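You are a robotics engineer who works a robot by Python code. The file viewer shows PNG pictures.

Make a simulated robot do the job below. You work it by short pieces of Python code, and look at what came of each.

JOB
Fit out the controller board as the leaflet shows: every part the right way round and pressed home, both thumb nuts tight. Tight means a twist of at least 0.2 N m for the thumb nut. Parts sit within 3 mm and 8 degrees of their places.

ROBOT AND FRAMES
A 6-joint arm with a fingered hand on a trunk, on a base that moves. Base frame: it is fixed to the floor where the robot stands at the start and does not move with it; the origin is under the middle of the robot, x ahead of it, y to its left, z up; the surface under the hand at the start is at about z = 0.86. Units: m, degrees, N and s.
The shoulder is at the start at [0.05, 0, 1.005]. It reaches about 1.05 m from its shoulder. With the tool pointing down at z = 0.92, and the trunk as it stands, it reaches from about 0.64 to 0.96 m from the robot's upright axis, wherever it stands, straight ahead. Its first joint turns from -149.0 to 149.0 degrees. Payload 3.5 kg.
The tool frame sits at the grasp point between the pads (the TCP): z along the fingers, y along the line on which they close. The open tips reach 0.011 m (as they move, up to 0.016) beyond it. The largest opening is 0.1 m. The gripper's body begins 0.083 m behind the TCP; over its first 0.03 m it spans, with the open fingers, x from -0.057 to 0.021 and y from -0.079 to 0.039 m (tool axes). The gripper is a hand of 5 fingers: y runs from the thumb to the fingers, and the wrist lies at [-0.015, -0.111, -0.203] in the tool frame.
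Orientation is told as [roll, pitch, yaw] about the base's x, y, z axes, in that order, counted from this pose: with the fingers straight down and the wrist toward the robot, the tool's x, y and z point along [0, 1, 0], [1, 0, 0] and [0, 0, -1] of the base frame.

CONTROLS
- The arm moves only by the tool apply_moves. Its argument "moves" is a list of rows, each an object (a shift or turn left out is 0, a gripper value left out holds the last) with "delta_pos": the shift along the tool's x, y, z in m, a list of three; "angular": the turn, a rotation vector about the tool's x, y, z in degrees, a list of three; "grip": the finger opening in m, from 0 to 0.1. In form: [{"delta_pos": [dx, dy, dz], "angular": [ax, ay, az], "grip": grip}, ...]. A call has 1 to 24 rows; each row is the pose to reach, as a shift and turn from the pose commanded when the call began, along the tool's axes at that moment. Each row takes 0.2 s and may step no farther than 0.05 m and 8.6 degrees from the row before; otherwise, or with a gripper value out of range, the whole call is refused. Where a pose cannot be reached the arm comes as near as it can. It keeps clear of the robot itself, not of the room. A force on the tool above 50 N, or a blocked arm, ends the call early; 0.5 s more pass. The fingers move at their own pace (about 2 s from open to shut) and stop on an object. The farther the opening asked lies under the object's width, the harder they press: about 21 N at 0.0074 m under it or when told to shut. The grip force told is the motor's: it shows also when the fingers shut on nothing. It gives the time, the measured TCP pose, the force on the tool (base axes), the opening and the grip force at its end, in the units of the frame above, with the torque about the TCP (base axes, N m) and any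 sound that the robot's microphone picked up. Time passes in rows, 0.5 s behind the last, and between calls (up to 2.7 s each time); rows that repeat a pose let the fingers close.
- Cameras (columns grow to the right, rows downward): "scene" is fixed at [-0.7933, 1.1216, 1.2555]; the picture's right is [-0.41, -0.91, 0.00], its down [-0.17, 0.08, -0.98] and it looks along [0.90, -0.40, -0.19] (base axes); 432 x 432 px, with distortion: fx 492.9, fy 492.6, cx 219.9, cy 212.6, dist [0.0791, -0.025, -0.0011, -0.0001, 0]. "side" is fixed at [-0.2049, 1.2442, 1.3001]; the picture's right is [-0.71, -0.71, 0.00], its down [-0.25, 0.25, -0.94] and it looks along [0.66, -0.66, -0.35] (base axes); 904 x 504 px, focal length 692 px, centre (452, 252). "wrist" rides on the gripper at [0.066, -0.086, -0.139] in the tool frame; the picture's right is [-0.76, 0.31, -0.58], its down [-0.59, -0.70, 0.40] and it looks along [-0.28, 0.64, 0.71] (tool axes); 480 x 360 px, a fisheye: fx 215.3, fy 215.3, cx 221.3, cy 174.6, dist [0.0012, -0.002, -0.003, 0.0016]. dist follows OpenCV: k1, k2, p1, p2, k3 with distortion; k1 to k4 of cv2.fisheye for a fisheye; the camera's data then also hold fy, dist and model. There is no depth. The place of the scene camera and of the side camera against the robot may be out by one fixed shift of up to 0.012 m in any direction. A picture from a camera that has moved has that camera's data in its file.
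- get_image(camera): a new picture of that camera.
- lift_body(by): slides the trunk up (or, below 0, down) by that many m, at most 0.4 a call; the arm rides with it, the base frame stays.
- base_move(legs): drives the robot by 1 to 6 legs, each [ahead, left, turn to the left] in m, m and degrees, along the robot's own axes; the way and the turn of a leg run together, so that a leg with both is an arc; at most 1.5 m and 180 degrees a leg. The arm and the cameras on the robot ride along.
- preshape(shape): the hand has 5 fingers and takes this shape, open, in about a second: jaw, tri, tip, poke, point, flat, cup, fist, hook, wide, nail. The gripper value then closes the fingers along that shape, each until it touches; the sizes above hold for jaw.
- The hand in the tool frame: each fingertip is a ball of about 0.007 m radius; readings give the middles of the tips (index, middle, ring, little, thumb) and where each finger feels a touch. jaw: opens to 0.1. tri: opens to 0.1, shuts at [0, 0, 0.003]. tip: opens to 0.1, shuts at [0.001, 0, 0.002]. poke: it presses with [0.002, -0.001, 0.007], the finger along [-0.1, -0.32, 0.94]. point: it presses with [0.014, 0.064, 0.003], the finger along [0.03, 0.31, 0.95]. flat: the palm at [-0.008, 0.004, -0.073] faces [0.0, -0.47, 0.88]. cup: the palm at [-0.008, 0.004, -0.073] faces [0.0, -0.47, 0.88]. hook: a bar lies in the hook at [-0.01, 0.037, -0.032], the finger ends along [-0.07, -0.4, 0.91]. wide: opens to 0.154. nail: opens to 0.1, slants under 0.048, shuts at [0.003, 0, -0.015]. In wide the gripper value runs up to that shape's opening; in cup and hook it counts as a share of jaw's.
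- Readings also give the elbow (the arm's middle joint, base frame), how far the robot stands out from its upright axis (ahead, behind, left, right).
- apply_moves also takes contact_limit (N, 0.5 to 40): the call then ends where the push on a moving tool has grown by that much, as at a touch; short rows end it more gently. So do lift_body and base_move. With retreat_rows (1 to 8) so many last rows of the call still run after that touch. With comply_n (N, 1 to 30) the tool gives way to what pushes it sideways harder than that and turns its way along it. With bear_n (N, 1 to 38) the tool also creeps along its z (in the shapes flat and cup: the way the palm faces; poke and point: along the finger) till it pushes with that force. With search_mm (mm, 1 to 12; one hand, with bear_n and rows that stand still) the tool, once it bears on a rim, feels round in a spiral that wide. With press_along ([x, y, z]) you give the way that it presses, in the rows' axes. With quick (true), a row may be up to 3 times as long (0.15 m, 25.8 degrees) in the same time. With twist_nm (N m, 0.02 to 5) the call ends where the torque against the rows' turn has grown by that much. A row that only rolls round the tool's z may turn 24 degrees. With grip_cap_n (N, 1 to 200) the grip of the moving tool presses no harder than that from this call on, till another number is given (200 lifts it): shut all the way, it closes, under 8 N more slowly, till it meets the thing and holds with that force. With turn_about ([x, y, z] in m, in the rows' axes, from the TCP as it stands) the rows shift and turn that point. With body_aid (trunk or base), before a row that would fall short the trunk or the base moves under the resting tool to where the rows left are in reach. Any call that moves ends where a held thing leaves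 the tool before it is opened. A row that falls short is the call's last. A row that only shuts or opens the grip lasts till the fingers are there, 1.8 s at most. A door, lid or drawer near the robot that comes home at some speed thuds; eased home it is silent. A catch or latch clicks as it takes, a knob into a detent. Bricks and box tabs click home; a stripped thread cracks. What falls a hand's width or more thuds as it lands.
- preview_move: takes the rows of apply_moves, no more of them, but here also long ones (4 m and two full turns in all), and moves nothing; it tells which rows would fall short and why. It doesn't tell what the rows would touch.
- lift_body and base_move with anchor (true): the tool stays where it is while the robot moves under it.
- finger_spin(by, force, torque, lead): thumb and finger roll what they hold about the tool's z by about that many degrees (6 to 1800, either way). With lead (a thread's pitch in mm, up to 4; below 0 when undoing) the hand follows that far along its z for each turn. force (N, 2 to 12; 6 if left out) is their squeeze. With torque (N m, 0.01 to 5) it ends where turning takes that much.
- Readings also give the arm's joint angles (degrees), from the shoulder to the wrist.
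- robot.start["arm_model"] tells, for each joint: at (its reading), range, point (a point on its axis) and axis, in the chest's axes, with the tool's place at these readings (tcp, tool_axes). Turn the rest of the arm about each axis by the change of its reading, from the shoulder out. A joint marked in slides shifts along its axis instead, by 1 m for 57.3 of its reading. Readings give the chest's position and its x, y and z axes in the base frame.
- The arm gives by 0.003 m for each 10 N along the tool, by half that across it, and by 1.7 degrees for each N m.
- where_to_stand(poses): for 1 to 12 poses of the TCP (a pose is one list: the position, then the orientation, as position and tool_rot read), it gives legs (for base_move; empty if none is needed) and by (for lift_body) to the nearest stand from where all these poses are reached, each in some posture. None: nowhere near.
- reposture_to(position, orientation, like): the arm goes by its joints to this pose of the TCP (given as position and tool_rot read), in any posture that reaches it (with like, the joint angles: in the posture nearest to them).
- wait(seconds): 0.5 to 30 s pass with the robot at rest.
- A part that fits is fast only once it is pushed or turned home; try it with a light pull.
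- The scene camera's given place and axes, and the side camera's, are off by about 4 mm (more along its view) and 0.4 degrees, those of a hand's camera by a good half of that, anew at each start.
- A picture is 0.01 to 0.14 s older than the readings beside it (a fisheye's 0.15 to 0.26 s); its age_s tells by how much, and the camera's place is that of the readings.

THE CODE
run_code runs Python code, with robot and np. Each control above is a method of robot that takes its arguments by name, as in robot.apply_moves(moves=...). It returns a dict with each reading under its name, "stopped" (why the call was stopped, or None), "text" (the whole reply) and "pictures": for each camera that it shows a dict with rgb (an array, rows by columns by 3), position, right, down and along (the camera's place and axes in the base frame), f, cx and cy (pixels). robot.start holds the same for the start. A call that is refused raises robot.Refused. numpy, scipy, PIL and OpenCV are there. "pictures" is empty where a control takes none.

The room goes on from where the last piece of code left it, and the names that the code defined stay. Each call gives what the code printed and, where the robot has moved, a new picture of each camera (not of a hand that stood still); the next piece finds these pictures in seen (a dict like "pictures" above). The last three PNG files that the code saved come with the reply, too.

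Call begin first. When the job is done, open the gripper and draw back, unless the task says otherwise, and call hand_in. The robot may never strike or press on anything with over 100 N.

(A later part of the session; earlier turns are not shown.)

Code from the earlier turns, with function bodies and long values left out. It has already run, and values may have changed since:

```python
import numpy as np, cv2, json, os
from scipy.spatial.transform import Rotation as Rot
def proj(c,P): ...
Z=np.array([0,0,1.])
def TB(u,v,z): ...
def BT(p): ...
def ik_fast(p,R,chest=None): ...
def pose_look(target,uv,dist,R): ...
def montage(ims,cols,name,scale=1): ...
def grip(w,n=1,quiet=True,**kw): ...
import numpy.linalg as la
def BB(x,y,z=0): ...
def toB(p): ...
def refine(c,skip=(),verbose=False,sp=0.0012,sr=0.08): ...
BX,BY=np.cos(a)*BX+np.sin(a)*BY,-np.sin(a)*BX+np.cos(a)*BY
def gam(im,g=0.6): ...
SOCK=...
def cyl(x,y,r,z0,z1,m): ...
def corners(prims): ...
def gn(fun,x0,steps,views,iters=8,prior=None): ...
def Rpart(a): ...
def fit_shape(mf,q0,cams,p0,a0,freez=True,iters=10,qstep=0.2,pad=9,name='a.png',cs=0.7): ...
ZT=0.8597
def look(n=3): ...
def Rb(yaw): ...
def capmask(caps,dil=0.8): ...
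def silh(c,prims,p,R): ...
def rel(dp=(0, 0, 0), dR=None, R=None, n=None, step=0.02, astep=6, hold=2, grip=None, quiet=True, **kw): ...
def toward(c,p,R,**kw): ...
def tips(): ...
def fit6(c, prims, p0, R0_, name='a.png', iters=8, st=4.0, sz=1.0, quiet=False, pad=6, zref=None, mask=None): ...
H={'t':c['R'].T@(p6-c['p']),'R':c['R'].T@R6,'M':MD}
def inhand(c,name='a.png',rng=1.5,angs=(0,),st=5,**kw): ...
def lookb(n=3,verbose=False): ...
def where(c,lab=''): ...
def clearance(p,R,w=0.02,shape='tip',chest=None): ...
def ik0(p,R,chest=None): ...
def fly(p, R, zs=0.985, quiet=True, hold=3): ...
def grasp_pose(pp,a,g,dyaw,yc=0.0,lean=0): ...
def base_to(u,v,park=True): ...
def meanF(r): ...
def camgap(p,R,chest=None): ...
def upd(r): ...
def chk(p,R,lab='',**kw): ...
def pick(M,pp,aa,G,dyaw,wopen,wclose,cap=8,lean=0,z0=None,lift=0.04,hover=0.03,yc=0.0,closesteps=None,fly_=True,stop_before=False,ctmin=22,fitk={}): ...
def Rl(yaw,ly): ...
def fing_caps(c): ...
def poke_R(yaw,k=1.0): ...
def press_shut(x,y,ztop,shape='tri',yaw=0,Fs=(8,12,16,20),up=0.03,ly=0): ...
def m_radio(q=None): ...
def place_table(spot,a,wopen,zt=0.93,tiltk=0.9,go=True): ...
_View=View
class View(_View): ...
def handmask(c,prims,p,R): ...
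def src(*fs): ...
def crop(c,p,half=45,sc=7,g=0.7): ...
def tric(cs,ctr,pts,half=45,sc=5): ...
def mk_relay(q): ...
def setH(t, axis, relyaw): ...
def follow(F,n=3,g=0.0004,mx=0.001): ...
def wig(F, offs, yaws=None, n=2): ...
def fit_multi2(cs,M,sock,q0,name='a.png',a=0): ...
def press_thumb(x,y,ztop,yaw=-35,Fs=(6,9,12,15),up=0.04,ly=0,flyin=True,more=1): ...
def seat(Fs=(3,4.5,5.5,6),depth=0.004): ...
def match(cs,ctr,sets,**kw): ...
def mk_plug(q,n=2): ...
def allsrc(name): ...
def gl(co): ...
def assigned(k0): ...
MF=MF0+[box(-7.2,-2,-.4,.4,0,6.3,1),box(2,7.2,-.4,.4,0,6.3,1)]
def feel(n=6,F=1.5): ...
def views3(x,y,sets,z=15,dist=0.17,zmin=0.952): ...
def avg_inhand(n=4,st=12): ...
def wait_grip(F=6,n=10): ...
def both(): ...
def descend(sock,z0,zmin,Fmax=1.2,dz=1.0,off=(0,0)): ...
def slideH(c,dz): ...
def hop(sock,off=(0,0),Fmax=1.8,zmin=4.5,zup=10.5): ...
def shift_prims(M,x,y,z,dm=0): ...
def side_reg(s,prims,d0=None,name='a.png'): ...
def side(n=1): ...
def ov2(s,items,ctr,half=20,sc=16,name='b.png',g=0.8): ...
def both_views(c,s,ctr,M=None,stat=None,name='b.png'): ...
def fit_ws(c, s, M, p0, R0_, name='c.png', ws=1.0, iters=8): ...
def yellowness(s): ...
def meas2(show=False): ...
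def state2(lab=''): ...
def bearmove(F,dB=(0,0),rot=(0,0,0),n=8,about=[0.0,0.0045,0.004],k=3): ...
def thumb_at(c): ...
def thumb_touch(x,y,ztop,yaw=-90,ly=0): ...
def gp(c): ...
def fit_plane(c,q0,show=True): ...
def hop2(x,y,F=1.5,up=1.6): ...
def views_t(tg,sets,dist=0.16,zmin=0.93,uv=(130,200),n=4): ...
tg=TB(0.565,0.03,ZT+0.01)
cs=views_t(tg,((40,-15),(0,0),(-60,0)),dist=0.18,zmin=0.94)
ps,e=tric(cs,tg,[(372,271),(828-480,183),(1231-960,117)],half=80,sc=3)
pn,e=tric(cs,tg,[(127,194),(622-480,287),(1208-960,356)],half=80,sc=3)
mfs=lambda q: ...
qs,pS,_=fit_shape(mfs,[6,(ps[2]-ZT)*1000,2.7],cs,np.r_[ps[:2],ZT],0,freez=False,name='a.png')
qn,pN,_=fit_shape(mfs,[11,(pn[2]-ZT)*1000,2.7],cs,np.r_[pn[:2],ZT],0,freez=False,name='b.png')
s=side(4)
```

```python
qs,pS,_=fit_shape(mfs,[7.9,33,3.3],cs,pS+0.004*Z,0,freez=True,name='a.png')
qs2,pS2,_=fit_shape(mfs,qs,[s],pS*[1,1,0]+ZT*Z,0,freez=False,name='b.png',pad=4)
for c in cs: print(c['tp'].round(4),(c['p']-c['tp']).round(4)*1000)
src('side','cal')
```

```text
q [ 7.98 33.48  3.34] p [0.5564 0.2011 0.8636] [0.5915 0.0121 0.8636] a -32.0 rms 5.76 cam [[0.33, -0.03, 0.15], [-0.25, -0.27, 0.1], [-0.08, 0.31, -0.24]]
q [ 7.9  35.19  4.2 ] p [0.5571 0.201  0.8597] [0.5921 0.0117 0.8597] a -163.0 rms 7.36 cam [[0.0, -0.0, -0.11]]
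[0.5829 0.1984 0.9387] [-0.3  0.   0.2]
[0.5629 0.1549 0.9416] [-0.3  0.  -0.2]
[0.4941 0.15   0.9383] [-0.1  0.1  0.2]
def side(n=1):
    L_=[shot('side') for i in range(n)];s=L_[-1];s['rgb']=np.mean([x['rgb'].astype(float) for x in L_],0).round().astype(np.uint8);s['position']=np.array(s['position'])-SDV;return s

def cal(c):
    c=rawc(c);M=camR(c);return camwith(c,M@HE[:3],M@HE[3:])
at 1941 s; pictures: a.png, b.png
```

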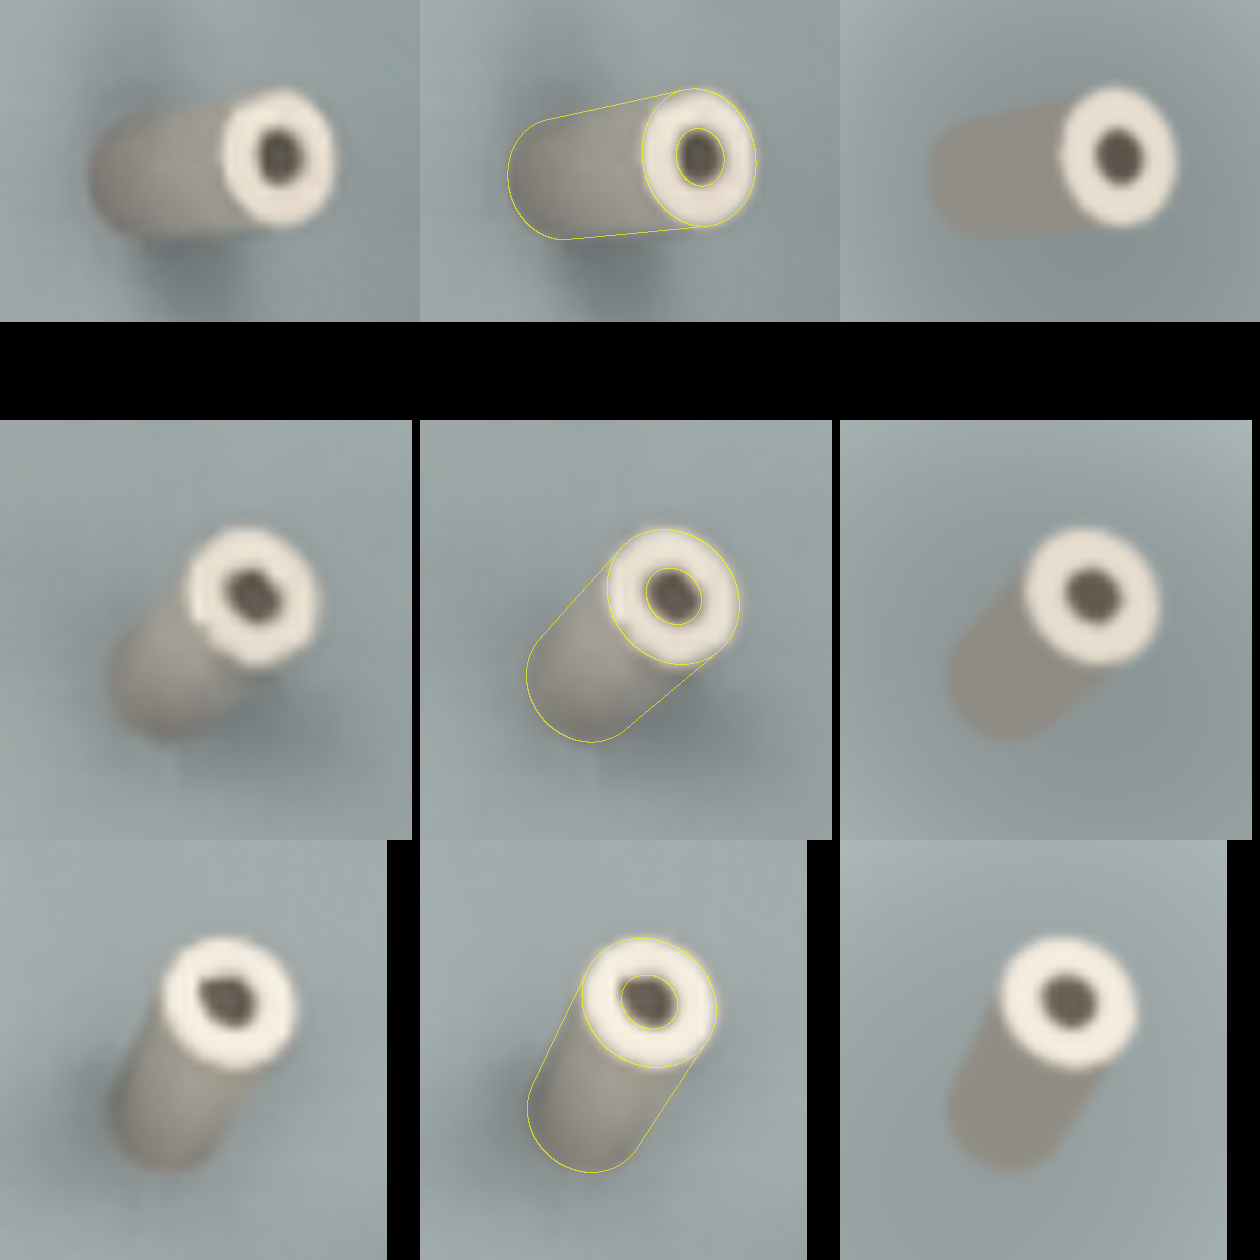

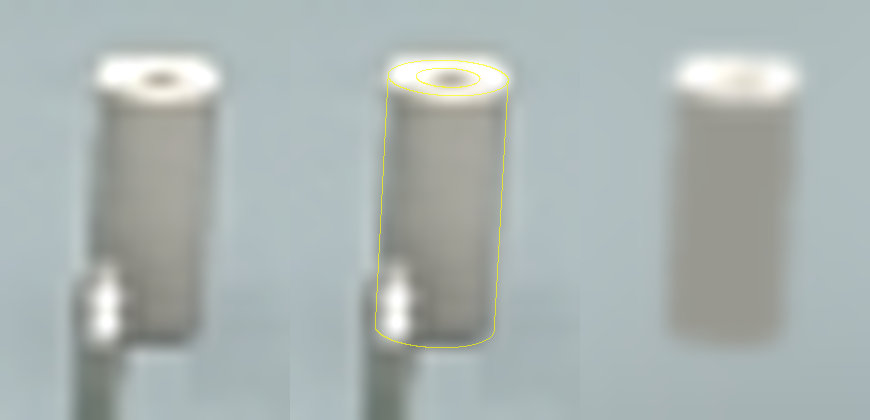

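```python
MS=mfs([7.95,35,3.35]);pS=np.r_[pS[:2],ZT]
for nm in('SR','SL'): chk(BB(*SOCK[nm],83),Rb(40),nm);chk(BB(*SOCK[nm],34),Rb(40),nm)
pg,Rg=grasp_pose(pS,0,(0,0,31),40);chk(pg,Rg,'pick')
pp,aa=pick(MS,pS,0,(0,0,31),40,0.032,0.008,hover=0.03,stop_before=True,ctmin=10,fitk={'round':True})
c=look(4);s=side(4)
montage([crop(c,pp+0.025*Z,45,6),crop(s,pp+0.025*Z,30,9)],2,'b.png');tips()
```

```text
SR tcp [0.543 0.185 0.963] yaw 40 q [-12.  94.   0.   5.  20. -62. -34.] margin 44 {'leaf': 0.175, 'wall': 0.351, 'stud': 0.0265} camgap 0.107
SR tcp [0.543 0.185 0.914] yaw 40 q [-12.  89.   0.   5.  21. -58. -36.] margin 49 {'leaf': 0.151, 'wall': 0.351, 'stud': 0.0075} camgap 0.108
SL tcp [0.542 0.371 0.963] yaw 40 q [-29.  94.   0.   8.   9. -58. -15.] margin 44 {'leaf': 0.181, 'wall': 0.352, 'stud': 0.0265} camgap 0.11
SL tcp [0.542 0.371 0.914] yaw 40 q [-29.  89.   0.   8.  10. -53. -16.] margin 49 {'leaf': 0.157, 'wall': 0.352, 'stud': 0.0075} camgap 0.11
pick tcp [0.592 0.011 0.894] yaw 40 q [  5.  87.   0.   7.  29. -63. -55.] margin 49 {'leaf': 0.092, 'wall': 0.302, 'stud': 0.1507} camgap 0.102
 hover 0 [0.5924 0.0123 0.8597] 0.0 contrast 41
 hover 1 [0.5922 0.0116 0.8597] 0.0 contrast 37
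 hover 2 [0.5922 0.0117 0.8597] 0.0 contrast 36
  err [-0.3  0.2 -0.3] -0.2
  w 0.0271 F 0.1 idx [ 0.1 23.   3.8] mid [ -8.2 -10.7 -32. ] th [ -0.5 -24.5   2.8] touch None
at 1955 s; pictures: scene, wrist, side, a.png, b.png
```

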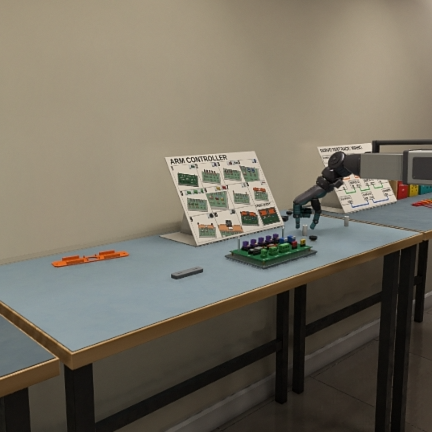

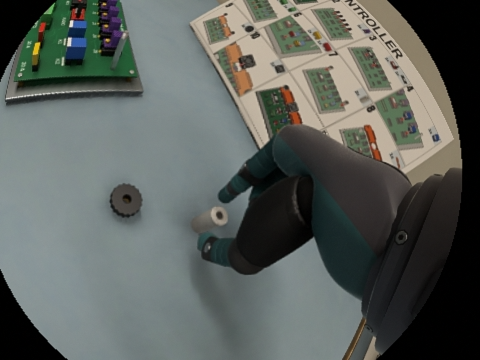

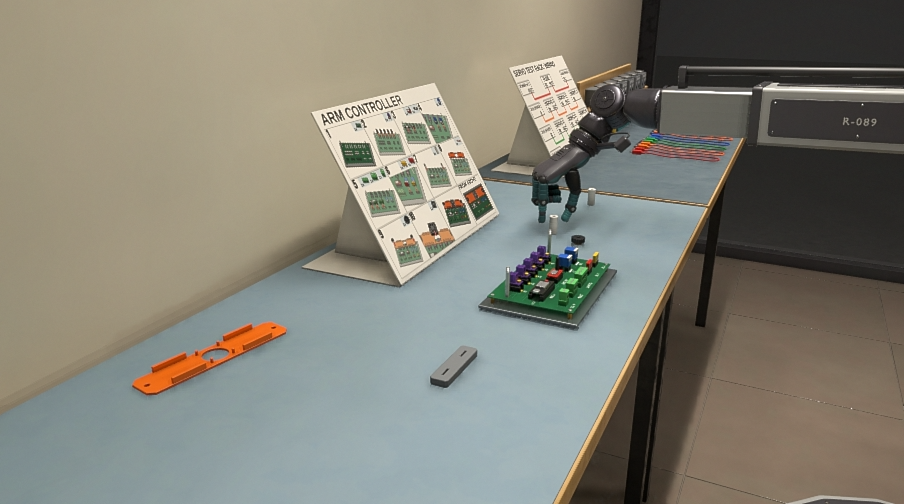

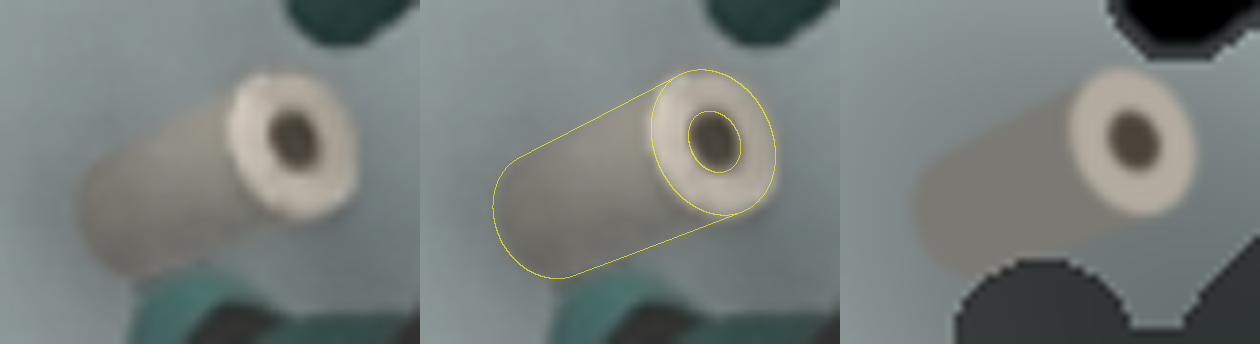

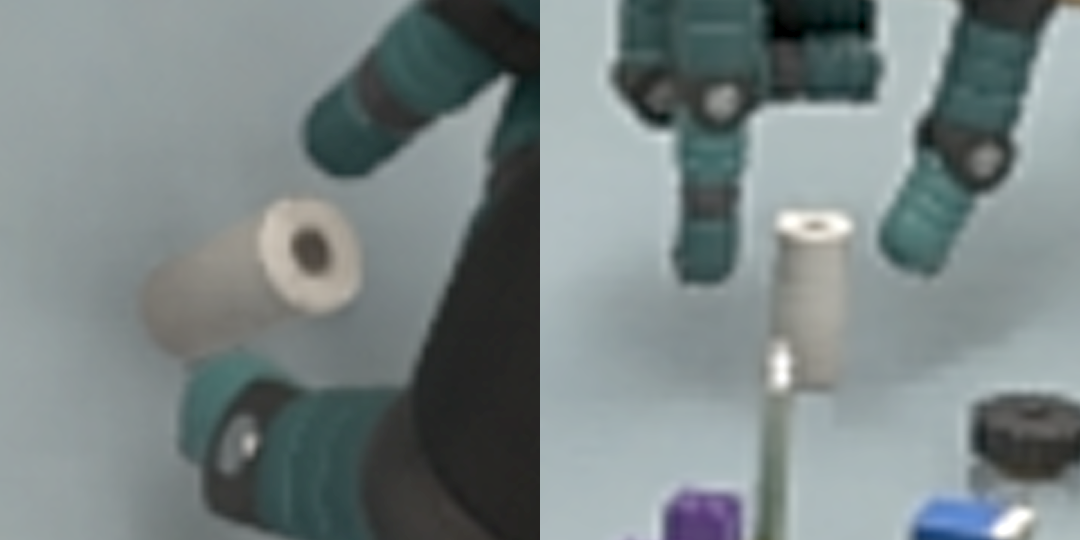

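```python
for wd in (0.021,0.016,0.008):
    grip(wd,2,grip_cap_n=7);tips()
upd(robot.wait(seconds=0.8));tips()
c=look(4);p6,R6=fit6(c,MS,pp,Rpart(0),sz=0.1,zref=ZT,name='a.png')
H.update(t=c['R'].T@(p6-c['p']),R=c['R'].T@R6,M=MS)
s=side(4);montage([crop(c,pp+0.025*Z,45,6),crop(s,pp+0.025*Z,30,9)],2,'b.png')
```

```text
w 0.0197 F 0.2 idx [ 0.2 17.1  3.4] mid [ -8.5 -12.4 -31.4] th [  0.  -19.1   2.9] touch None
  w 0.02 F 7.7 idx [ 1.6 14.   3.7] mid [ -9.1 -11.9 -33.2] th [  0.2 -13.2   2.3] touch [[0.2, 9.8, 3.4], None, None, None, [0.7, -6.1, 3.7]]
  w 0.0103 F 7.0 idx [ 0.9 13.2  2.7] mid [ -8.1 -16.  -44.7] th [  0.3 -12.1   2.8] touch [[1.4, 9.8, 3.4], None, None, None, [0.6, -7.3, 2.8]]
  w 0.0104 F 6.6 idx [ 0.9 13.2  2.7] mid [ -8.  -14.9 -48.7] th [  0.3 -12.1   2.8] touch [[1.7, 8.2, 3.0], None, None, None, [-0.1, -7.7, 3.2]]
fit6 in tool [-0.1  0.4 34.2] axis in tool deg [1.9 2.3] a 40.5 rel yaw -0.3 rms 4.9 sd [0.14 0.1  0.12 0.65 0.65 5.89]
at 1958 s; pictures: scene, wrist, side, a.png, b.png
```

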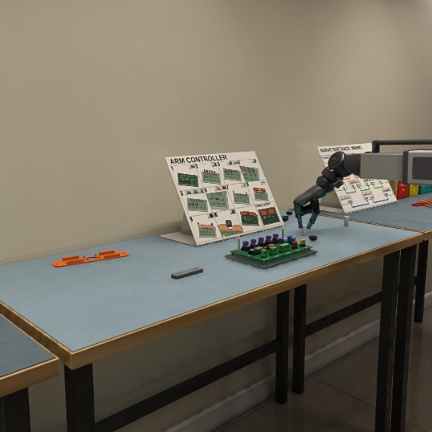

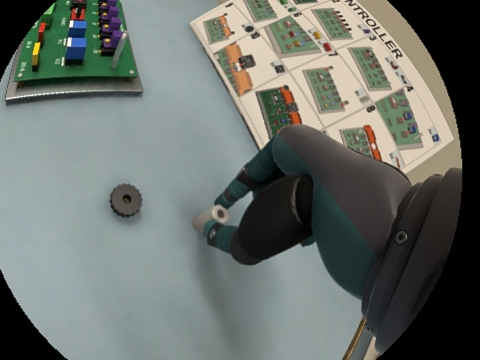

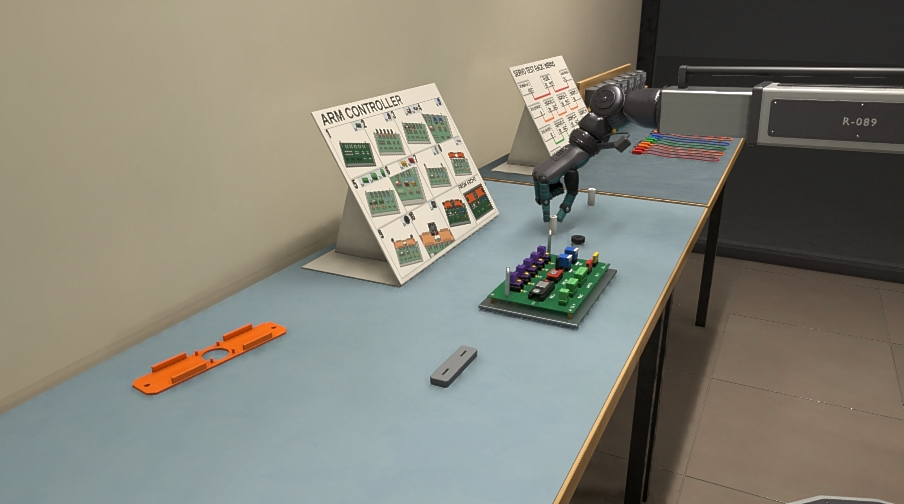

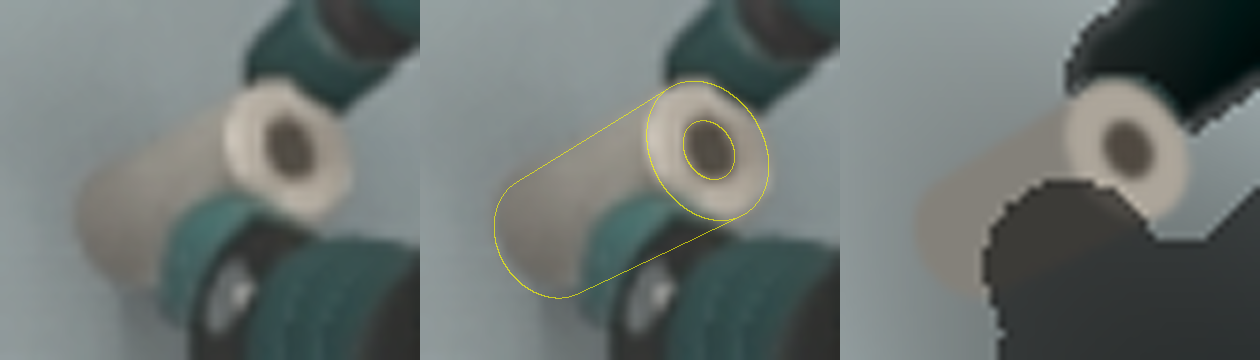

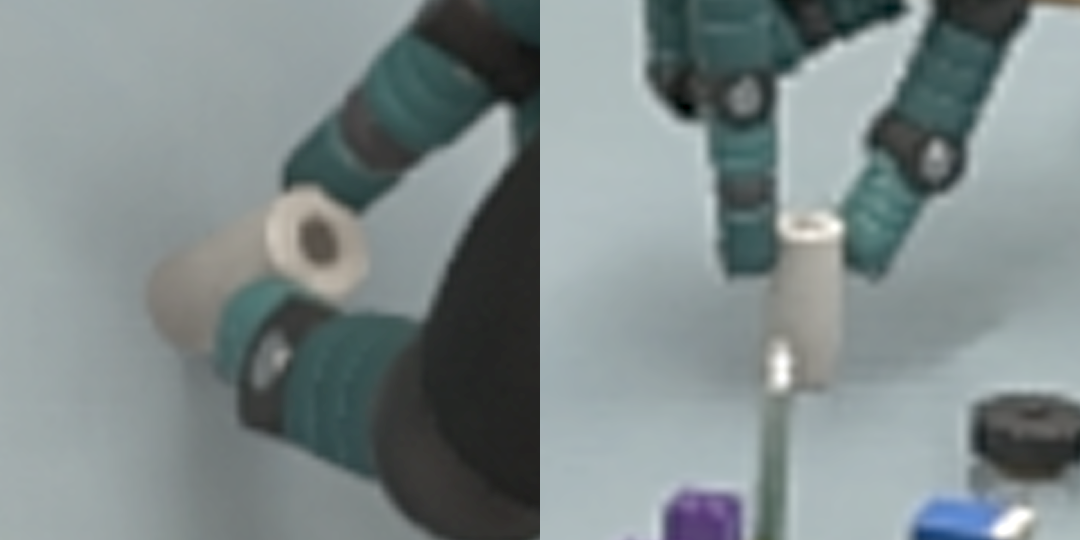

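```python
rel([0,0,0.012],step=0.004,hold=0);rel([0,0,0.03],step=0.012,hold=3);tips()
c=look(6);setH([0.8,0.8,34.2],[0,0],0);H['Rn']=H['R'].copy()
p6,R6=inhand(c,name='a.png',rng=1.5,st=8)
s=side(6);ov2(s,[(MS,p6,R6,(255,0,255))],p6+0.017*Z,half=20,sc=14,name='b.png')
Rs=Rb(40)
fly(BB(93,38,48+12)-Rs@H['t'],Rs,zs=0.99)
c=lookb(6);s=side(6);tips()
STUDM=[cyl(0,0,2.5,0,48,0)]
it=[(STUDM,BB(93,38,0),Rpart(0),(0,255,255)),(MS,c['p']+c['R']@H['t'],c['R']@H['R'],(255,0,255))]
montage([crop(c,BB(93,38,60),45,7),crop(s,BB(93,38,60),35,9)],2,'c.png')
```

```text
w 0.0112 F 7.2 idx [ 0.8 13.9  2. ] mid [ -8.  -14.9 -48.7] th [  0.3 -12.1   2.8] touch [[0.7, 8.7, 3.5], None, None, None, [1.2, -6.8, 2.7]]
fit6 in tool [-0.9 -0.6 34.2] axis in tool deg [2.8 4.2] a 19.8 rel yaw 20.4 rms 3.6 sd [0.11 0.07 0.09 0.46 0.54 3.08]
  w 0.0114 F 7.0 idx [ 0.8 13.9  2. ] mid [ -8.  -14.9 -48.7] th [  1.1 -11.7   2.5] touch [[0.5, 8.6, 2.7], None, None, None, [0.9, -6.0, 2.7]]
at 1964 s; pictures: scene, wrist, side, a.png, b.png, c.png
```

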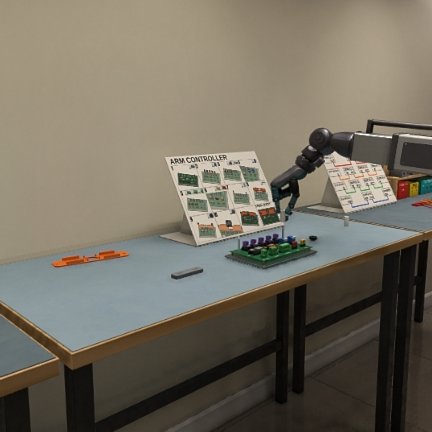

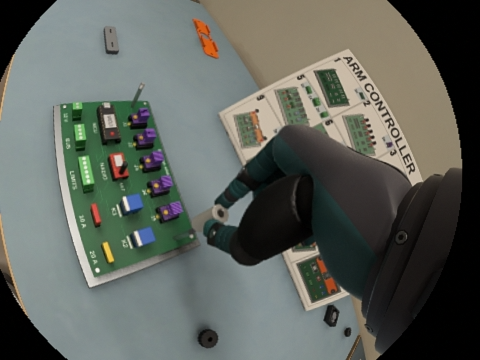

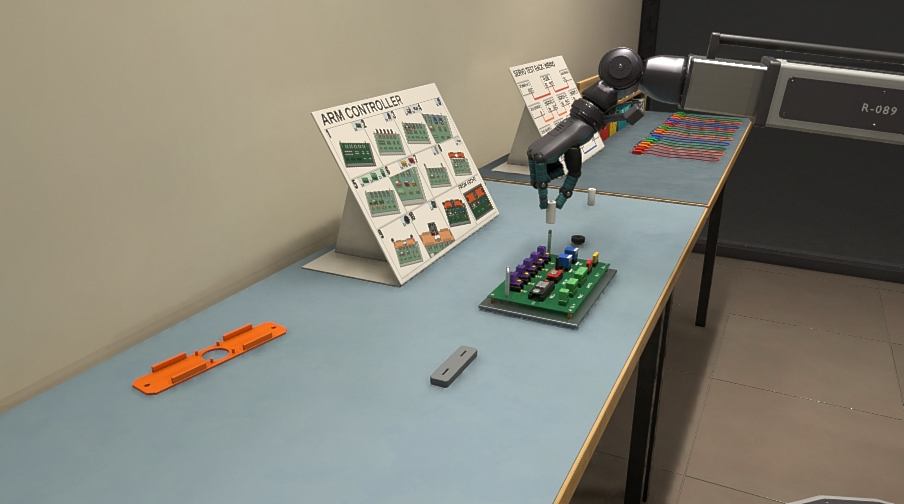

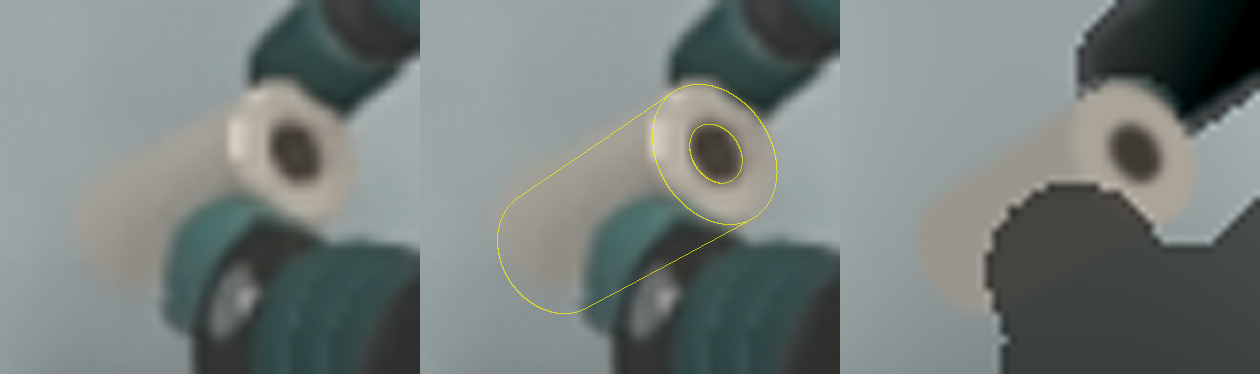

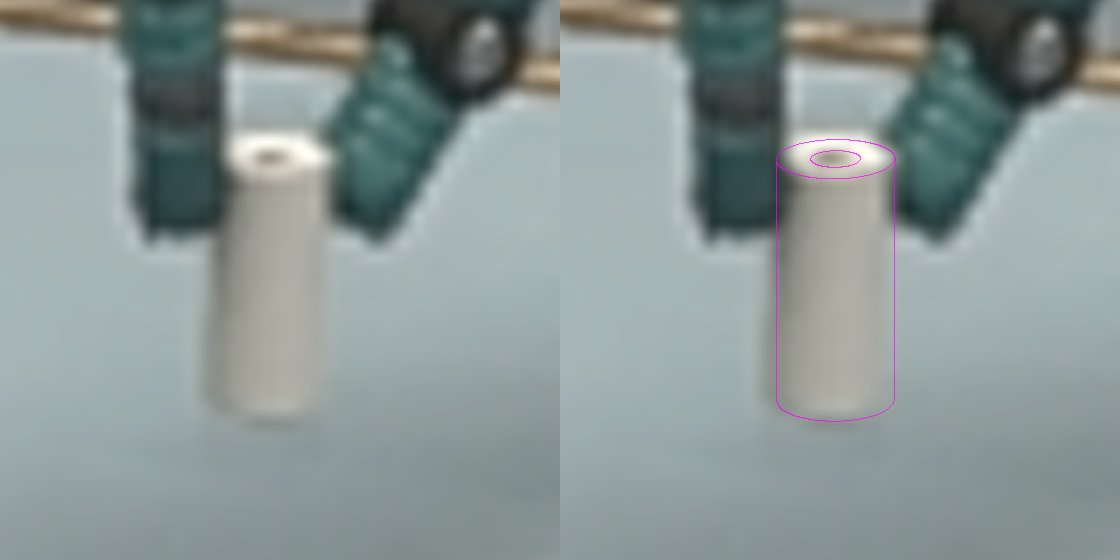

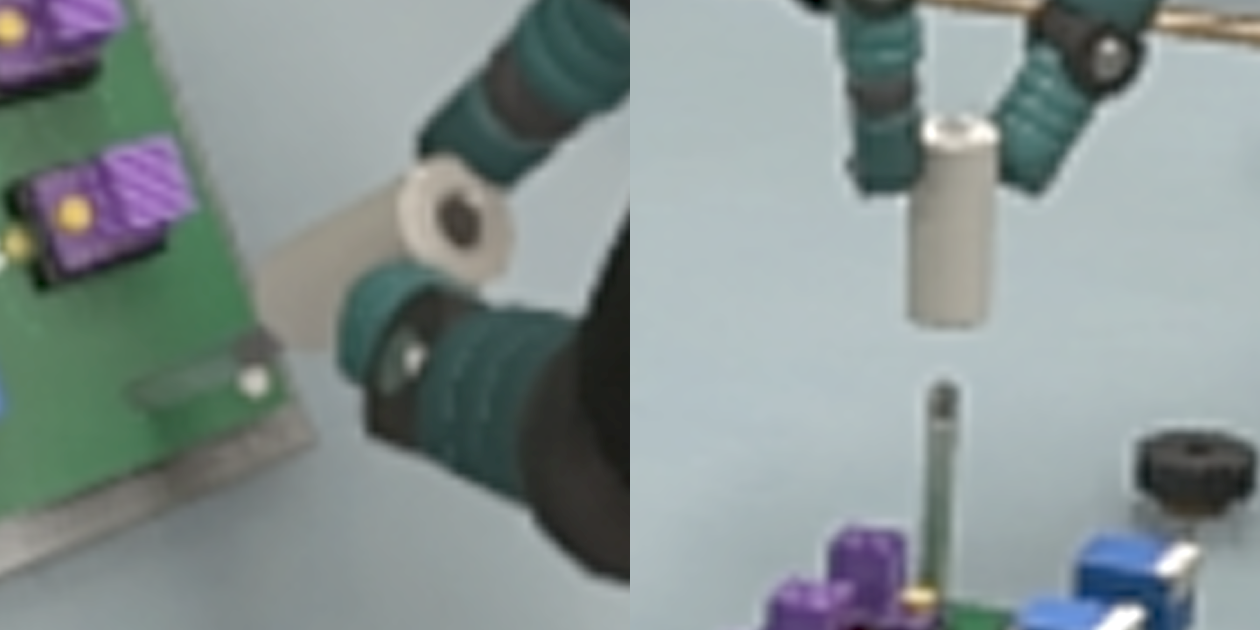

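```python
def warm(c):
    c2=dict(c);I=c['rgb'].astype(float);w=(I[...,0]-I[...,2])/(I.mean(2)+15)
    c2['rgb']=np.clip(128+np.repeat(w[...,None],3,2)*600,0,255).astype(np.uint8);return c2
def fit_cyl(c,s,M,p0,R0_,name='c.png',ws=1.0,useside=True,grow=5,wm=True):
    for rep in range(2):
        th,ix=fing_caps(c);m=~(capmask(th)|capmask(ix,1.0))
        sil=silh(c,M,p0,R0_)>0
        m=cv2.erode((~capmask(th)).astype(np.uint8),np.ones((grow,grow),np.uint8))>0
        m&=~(capmask(ix,1.5)&~cv2.erode(sil.astype(np.uint8),np.ones((3,3),np.uint8)).astype(bool))
        v=View(c,M,p0,R0_,pad=5,mask=m.astype(np.float32));vs=[v]
        if useside:
            ms=np.ones(s['rgb'].shape[:2],np.float32);yy=int(proj(s,p0+R0_[:,2]*0.0185)[0][1]);ms[:yy]=0
            v2=_View(s,M,p0,R0_,3,4,ms,0.65);vs.append(v2)
        piv=p0+R0_@corners(M).mean(0)/1000
        def unp(x):
            dR=Rot.from_rotvec([x[3],x[4],0],degrees=True).as_matrix();return piv+dR@(p0-piv)+x[:3]/1000,dR@R0_
        zr=(c['p']+c['R']@H['t'])[2]
        x,rms,sd=gn(lambda x:np.concatenate([w_*v_.resid(M,*unp(x)) for v_,w_ in zip(vs,(1,ws))]),np.zeros(5),[0.3,0.3,0.3,1.2,1.2],vs,8,lambda x:np.r_[(unp(x)[0][2]-zr)*1000/0.15*16])
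        p0,R0_=unp(x)
    ims=[]
    for v_ in vs: ims+=v_.show(M,p0,R0_)
    montage(ims,3,name)
    print('at',toB(p0).round(2),'tilt',np.degrees([R0_[:,2]@BX,R0_[:,2]@BY]).round(1),'tool',(c['R'].T@(p0-c['p'])*1000).round(1),'rms',round(rms,1),sd.round(2))
    return p0,R0_
setH([0.8,0.8,34.2],[0,0],0)
p6,R6=fit_cyl(warm(c),warm(s),MS,c['p']+c['R']@H['t'],c['R']@H['R'])
it=[(STUDM,BB(93,38,0),Rpart(0),(0,255,255)),(MS,p6,R6,(255,0,255))]
ov2(s,it,BB(93,38,62),half=26,sc=12,name='a.png');ov2(c,it,BB(93,38,55),half=40,sc=8,name='b.png',g=0.7)
```

```text
at [90.29 36.66 61.2 ] tilt [-1.1  1.5] tool [ 1.1  0.9 33.9] rms 6.1 [0.08 0.06 0.09 0.24 0.23]
at 1964 s; pictures: c.png, a.png, b.png
```

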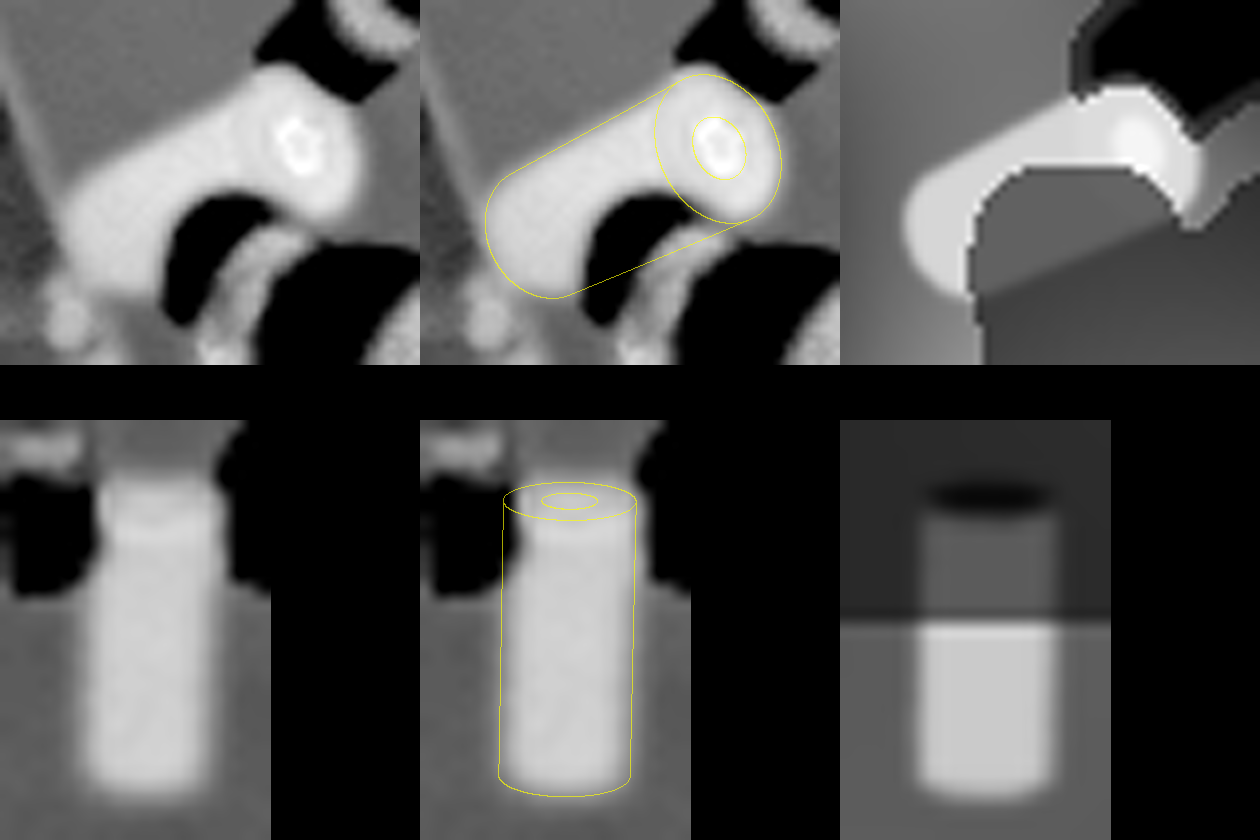

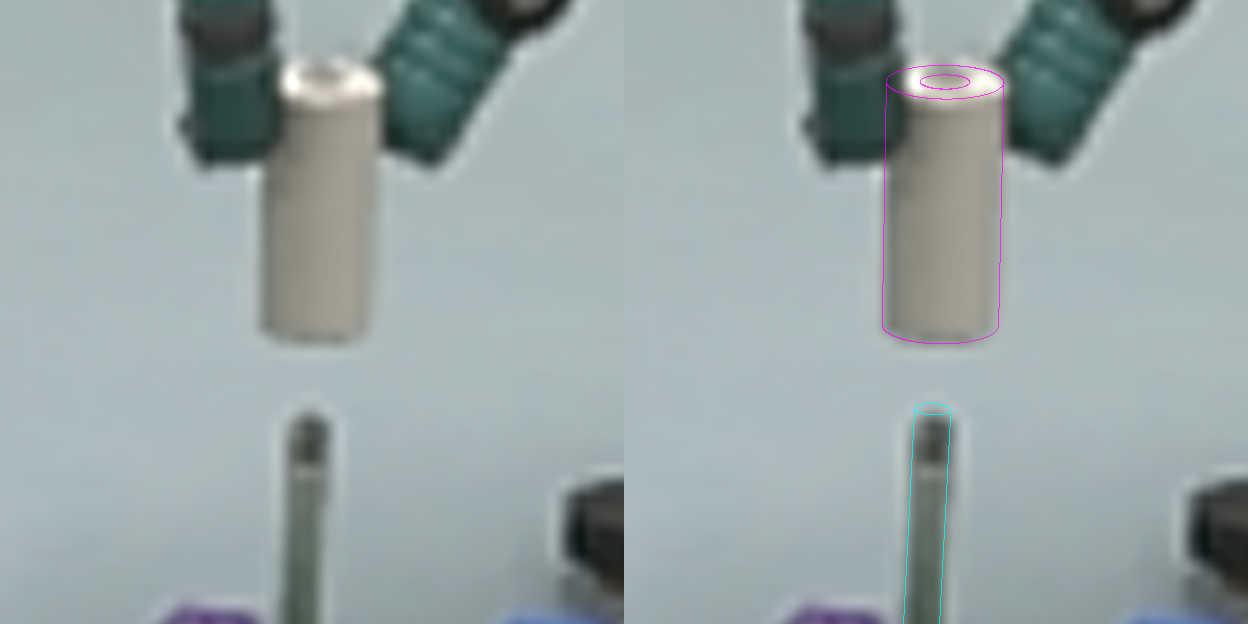

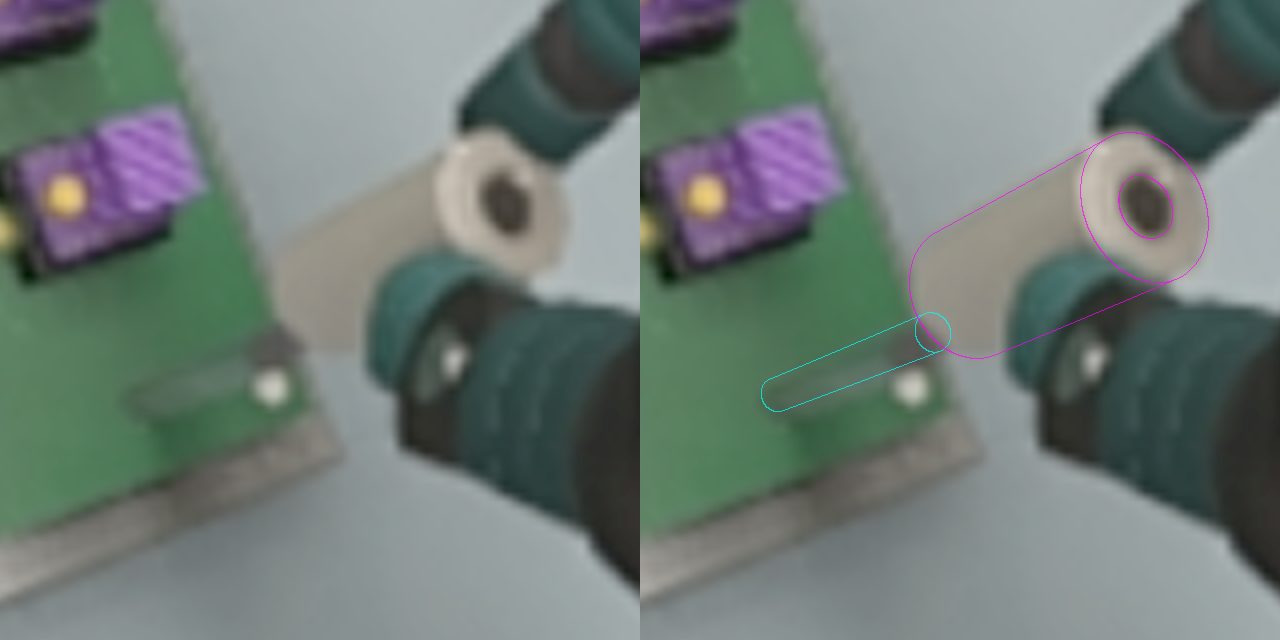

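```python
def rect_view(c,ctr,ex,ey,hx,hy,sc=10):
    X,Y=np.meshgrid(np.arange(-hx*sc,hx*sc)/sc,np.arange(hy*sc,-hy*sc,-1)/sc)
    P_=ctr+(X.ravel()[:,None]*ex+Y.ravel()[:,None]*ey)/1000
    uv=proj(c,P_).reshape(*X.shape,2).astype(np.float32)
    return cv2.remap(c['rgb'],uv[...,0],uv[...,1],cv2.INTER_CUBIC)
def stud_view(c,xy,z0=35,hx=16,hy=45,sc=8,g=0.7,stretch=True):
    ctr=BB(*xy,z0);d=ctr-np.array(c['position']);d[2]=0;d/=la.norm(d);ex=np.cross(d,Z)
    im=gam(rect_view(c,ctr,ex,Z,hx,hy,sc),g)
    if stretch:
        lo,hi=np.percentile(im,1),np.percentile(im,99.5);im=np.clip((im.astype(float)-lo)/(hi-lo)*255,0,255).astype(np.uint8)
    im=np.ascontiguousarray(im)
    for z in range(-10,100,10):
        y=int((hy-(z-z0))*sc)
        if 0<=y<im.shape[0]: cv2.line(im,(0,y),(10,y),(255,255,0),1);cv2.putText(im,str(z),(12,y+4),0,0.35,(255,255,0),1)
    im[::6,hx*sc]=(255,0,0)
    return im,np.array([ex@BX,ex@BY])
ims=[]
for cc in (c,s):
    for nm in('SR','SL'):
        im,ex=stud_view(cc,SOCK[nm]);ims.append(im);print(nm,ex.round(2))
montage(ims,4,'a.png')
c1=refine(look(3),verbose=True)
```

```text
SR [1.   0.02]
SL [0.51 0.86]
SR [ 0.31 -0.95]
SL [ 0.36 -0.93]
refine n 19 shift [-0.2  -0.97  1.32] [-0.01  0.04 -0.04] med err 0.14 out []
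at 1964 s; pictures: a.png
```

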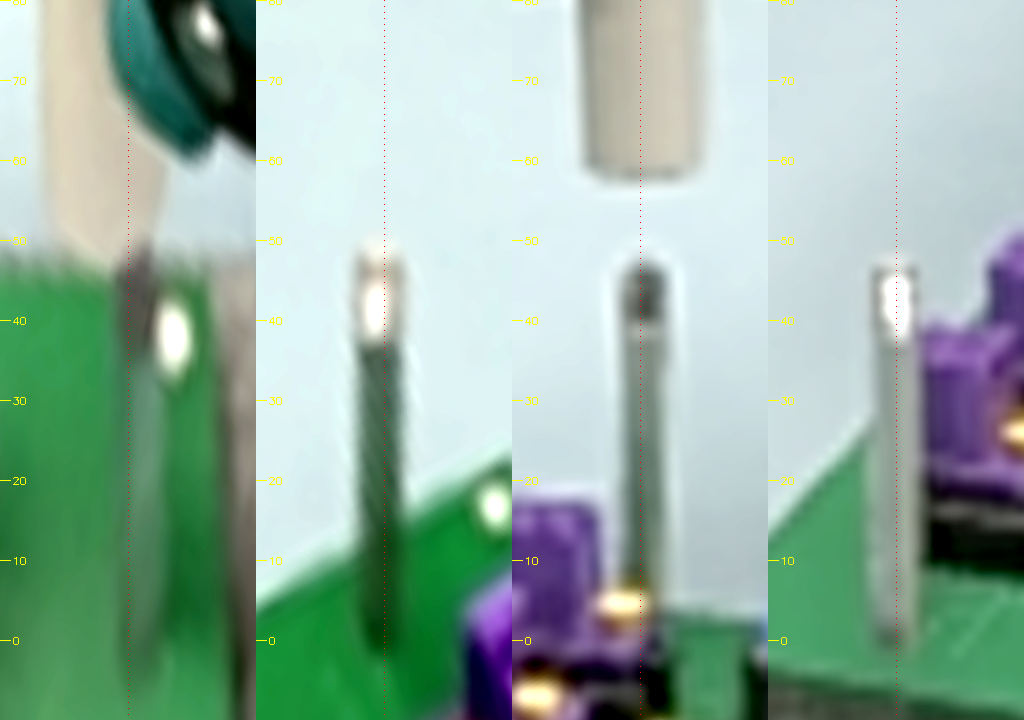

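```python
SOCK['SR']=(94.1,38.0);SOCK['SL']=(-93.9,37.9)
STUDM=[cyl(0,0,2.95,0,47,0)]
def updH(c,p6,R6): H.update(t=c['R'].T@(p6-c['p']),R=c['R'].T@R6)
def upright_R(c,k=1.0):
    z=c['R']@H['R'][:,2];ax=np.cross(z,Z);return Rot.from_rotvec(k*ax).as_matrix()@c['R']
def go_over(xy,z,n=3,tol=0.3,k=1.0,R=None,**kw):
    c=lookb();Rn=upright_R(c,k) if R is None else R
    for i in range(n):
        pt=BB(*xy,z)-Rn@H['t'];e=(BB(*xy,z)-c['p']-c['R']@H['t'])*1000
        if i and la.norm(e[:2])<tol and abs(e[2])<1: break
        r=toward(c,pt,Rn,hold=3,step=0.006,**kw) if i==0 else rel(e/1000,hold=3,**kw)
        c=lookb()
        if r['stopped']: break
    where(c);return c
updH(c,p6,R6)
c=go_over(SOCK['SR'],53,k=0.7)
c=lookb(6);s=side(6)
p6,R6=fit_cyl(warm(c),warm(s),MS,c['p']+c['R']@H['t'],c['R']@H['R'])
montage([stud_view(cc,SOCK['SR'],z0=55)[0] for cc in(c,s)],2,'a.png')
```

```text
part at [94.35 37.63 53.22] a 40.1 tilt [-0.8  0.4]
at [94.98 38.26 52.79] tilt [-1.1  0.1] tool [ 0.2  0.9 34.3] rms 6.2 [0.09 0.07 0.09 0.26 0.25]
at 1967 s; pictures: scene, wrist, side, c.png, a.png
```

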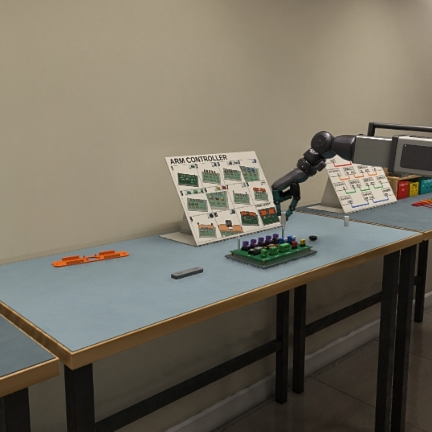

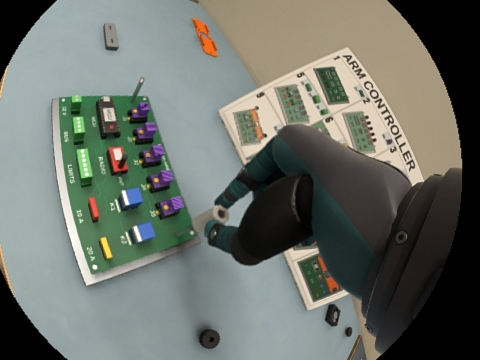

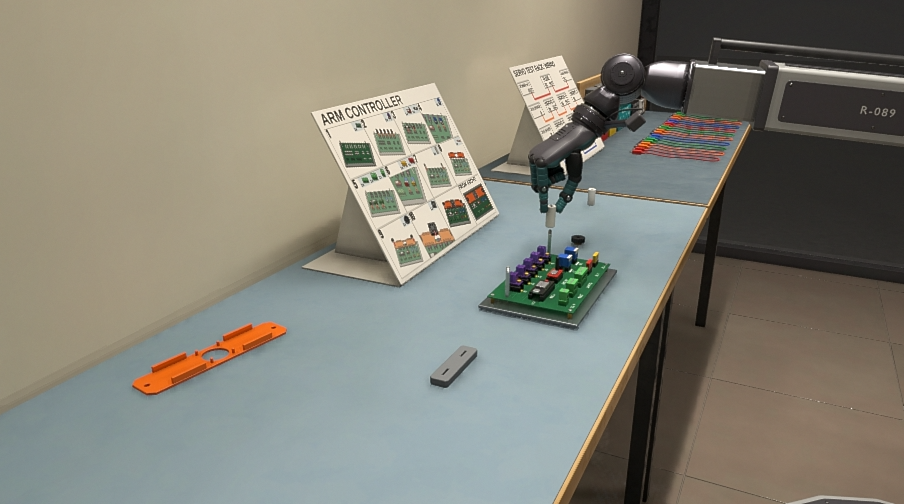

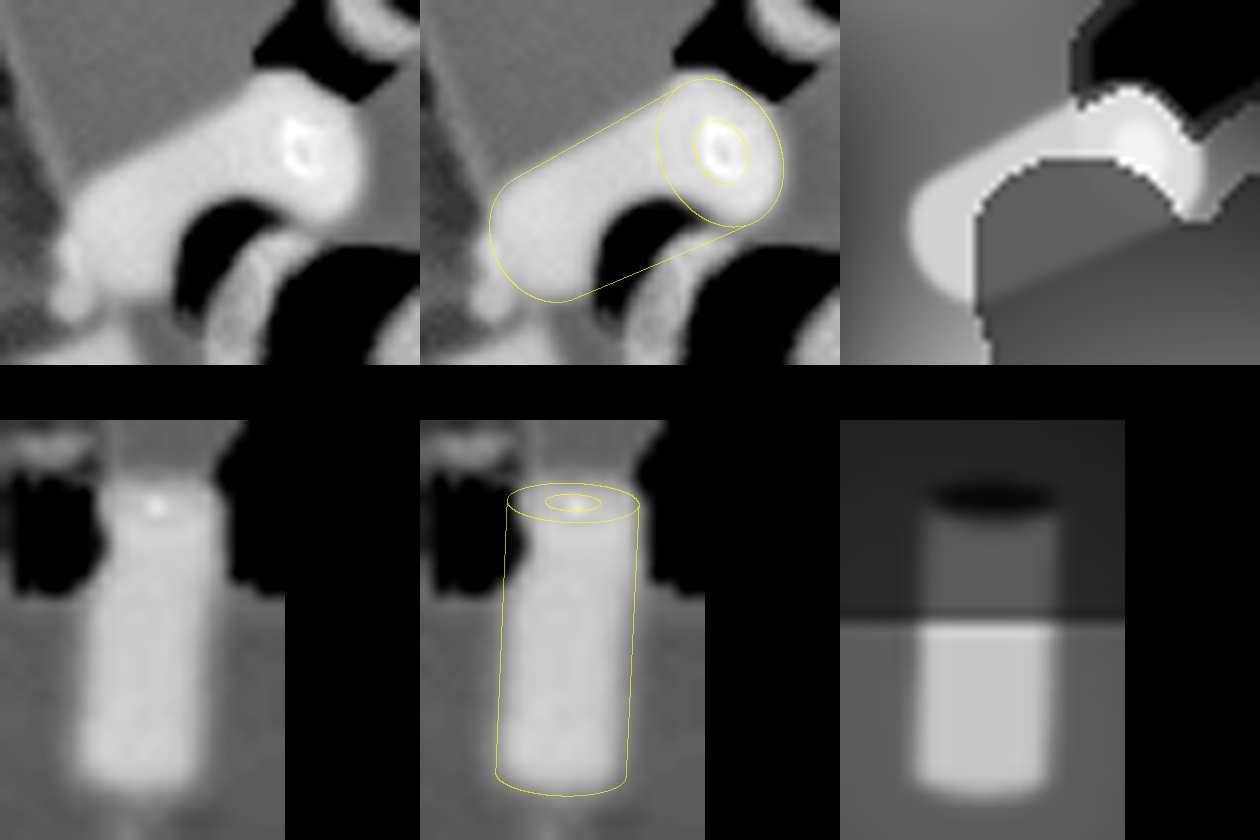

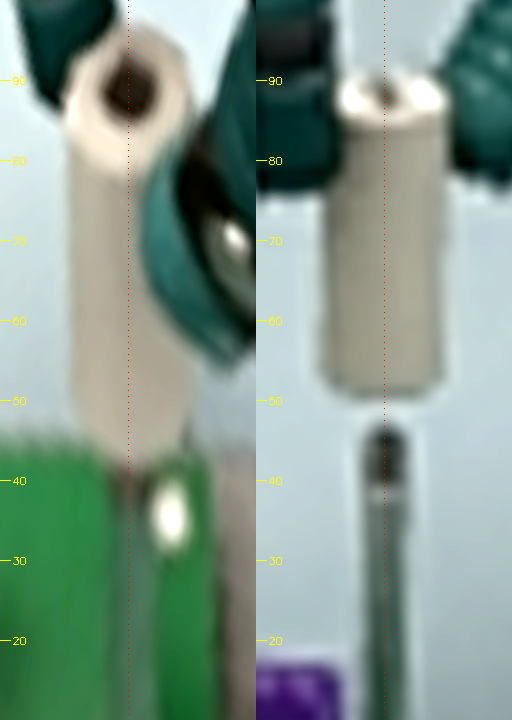

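```python
updH(c,p6,R6)
r=rel([0,0,-0.014],step=0.001,hold=2,contact_limit=2)
r=upd(robot.wait(seconds=0.6));c=lookb(4);s=side(4);where(c);print(BT(meanF(r)).round(1));tips()
montage([stud_view(cc,SOCK['SR'],z0=45)[0] for cc in(c,s)],2,'a.png')
```

```text
part at [93.8  38.75 38.41] a 40.2 tilt [-1.1  0.1]
[-0.5 -0.4  0.1]
  w 0.0118 F 6.9 idx [ 0.8 13.9  2. ] mid [ -8.  -14.9 -48.7] th [  0.7 -12.    1.5] touch [[1.4, 10.6, 3.1], None, None, None, [1.6, -6.3, 2.9]]
at 1971 s; pictures: scene, wrist, side, a.png
```

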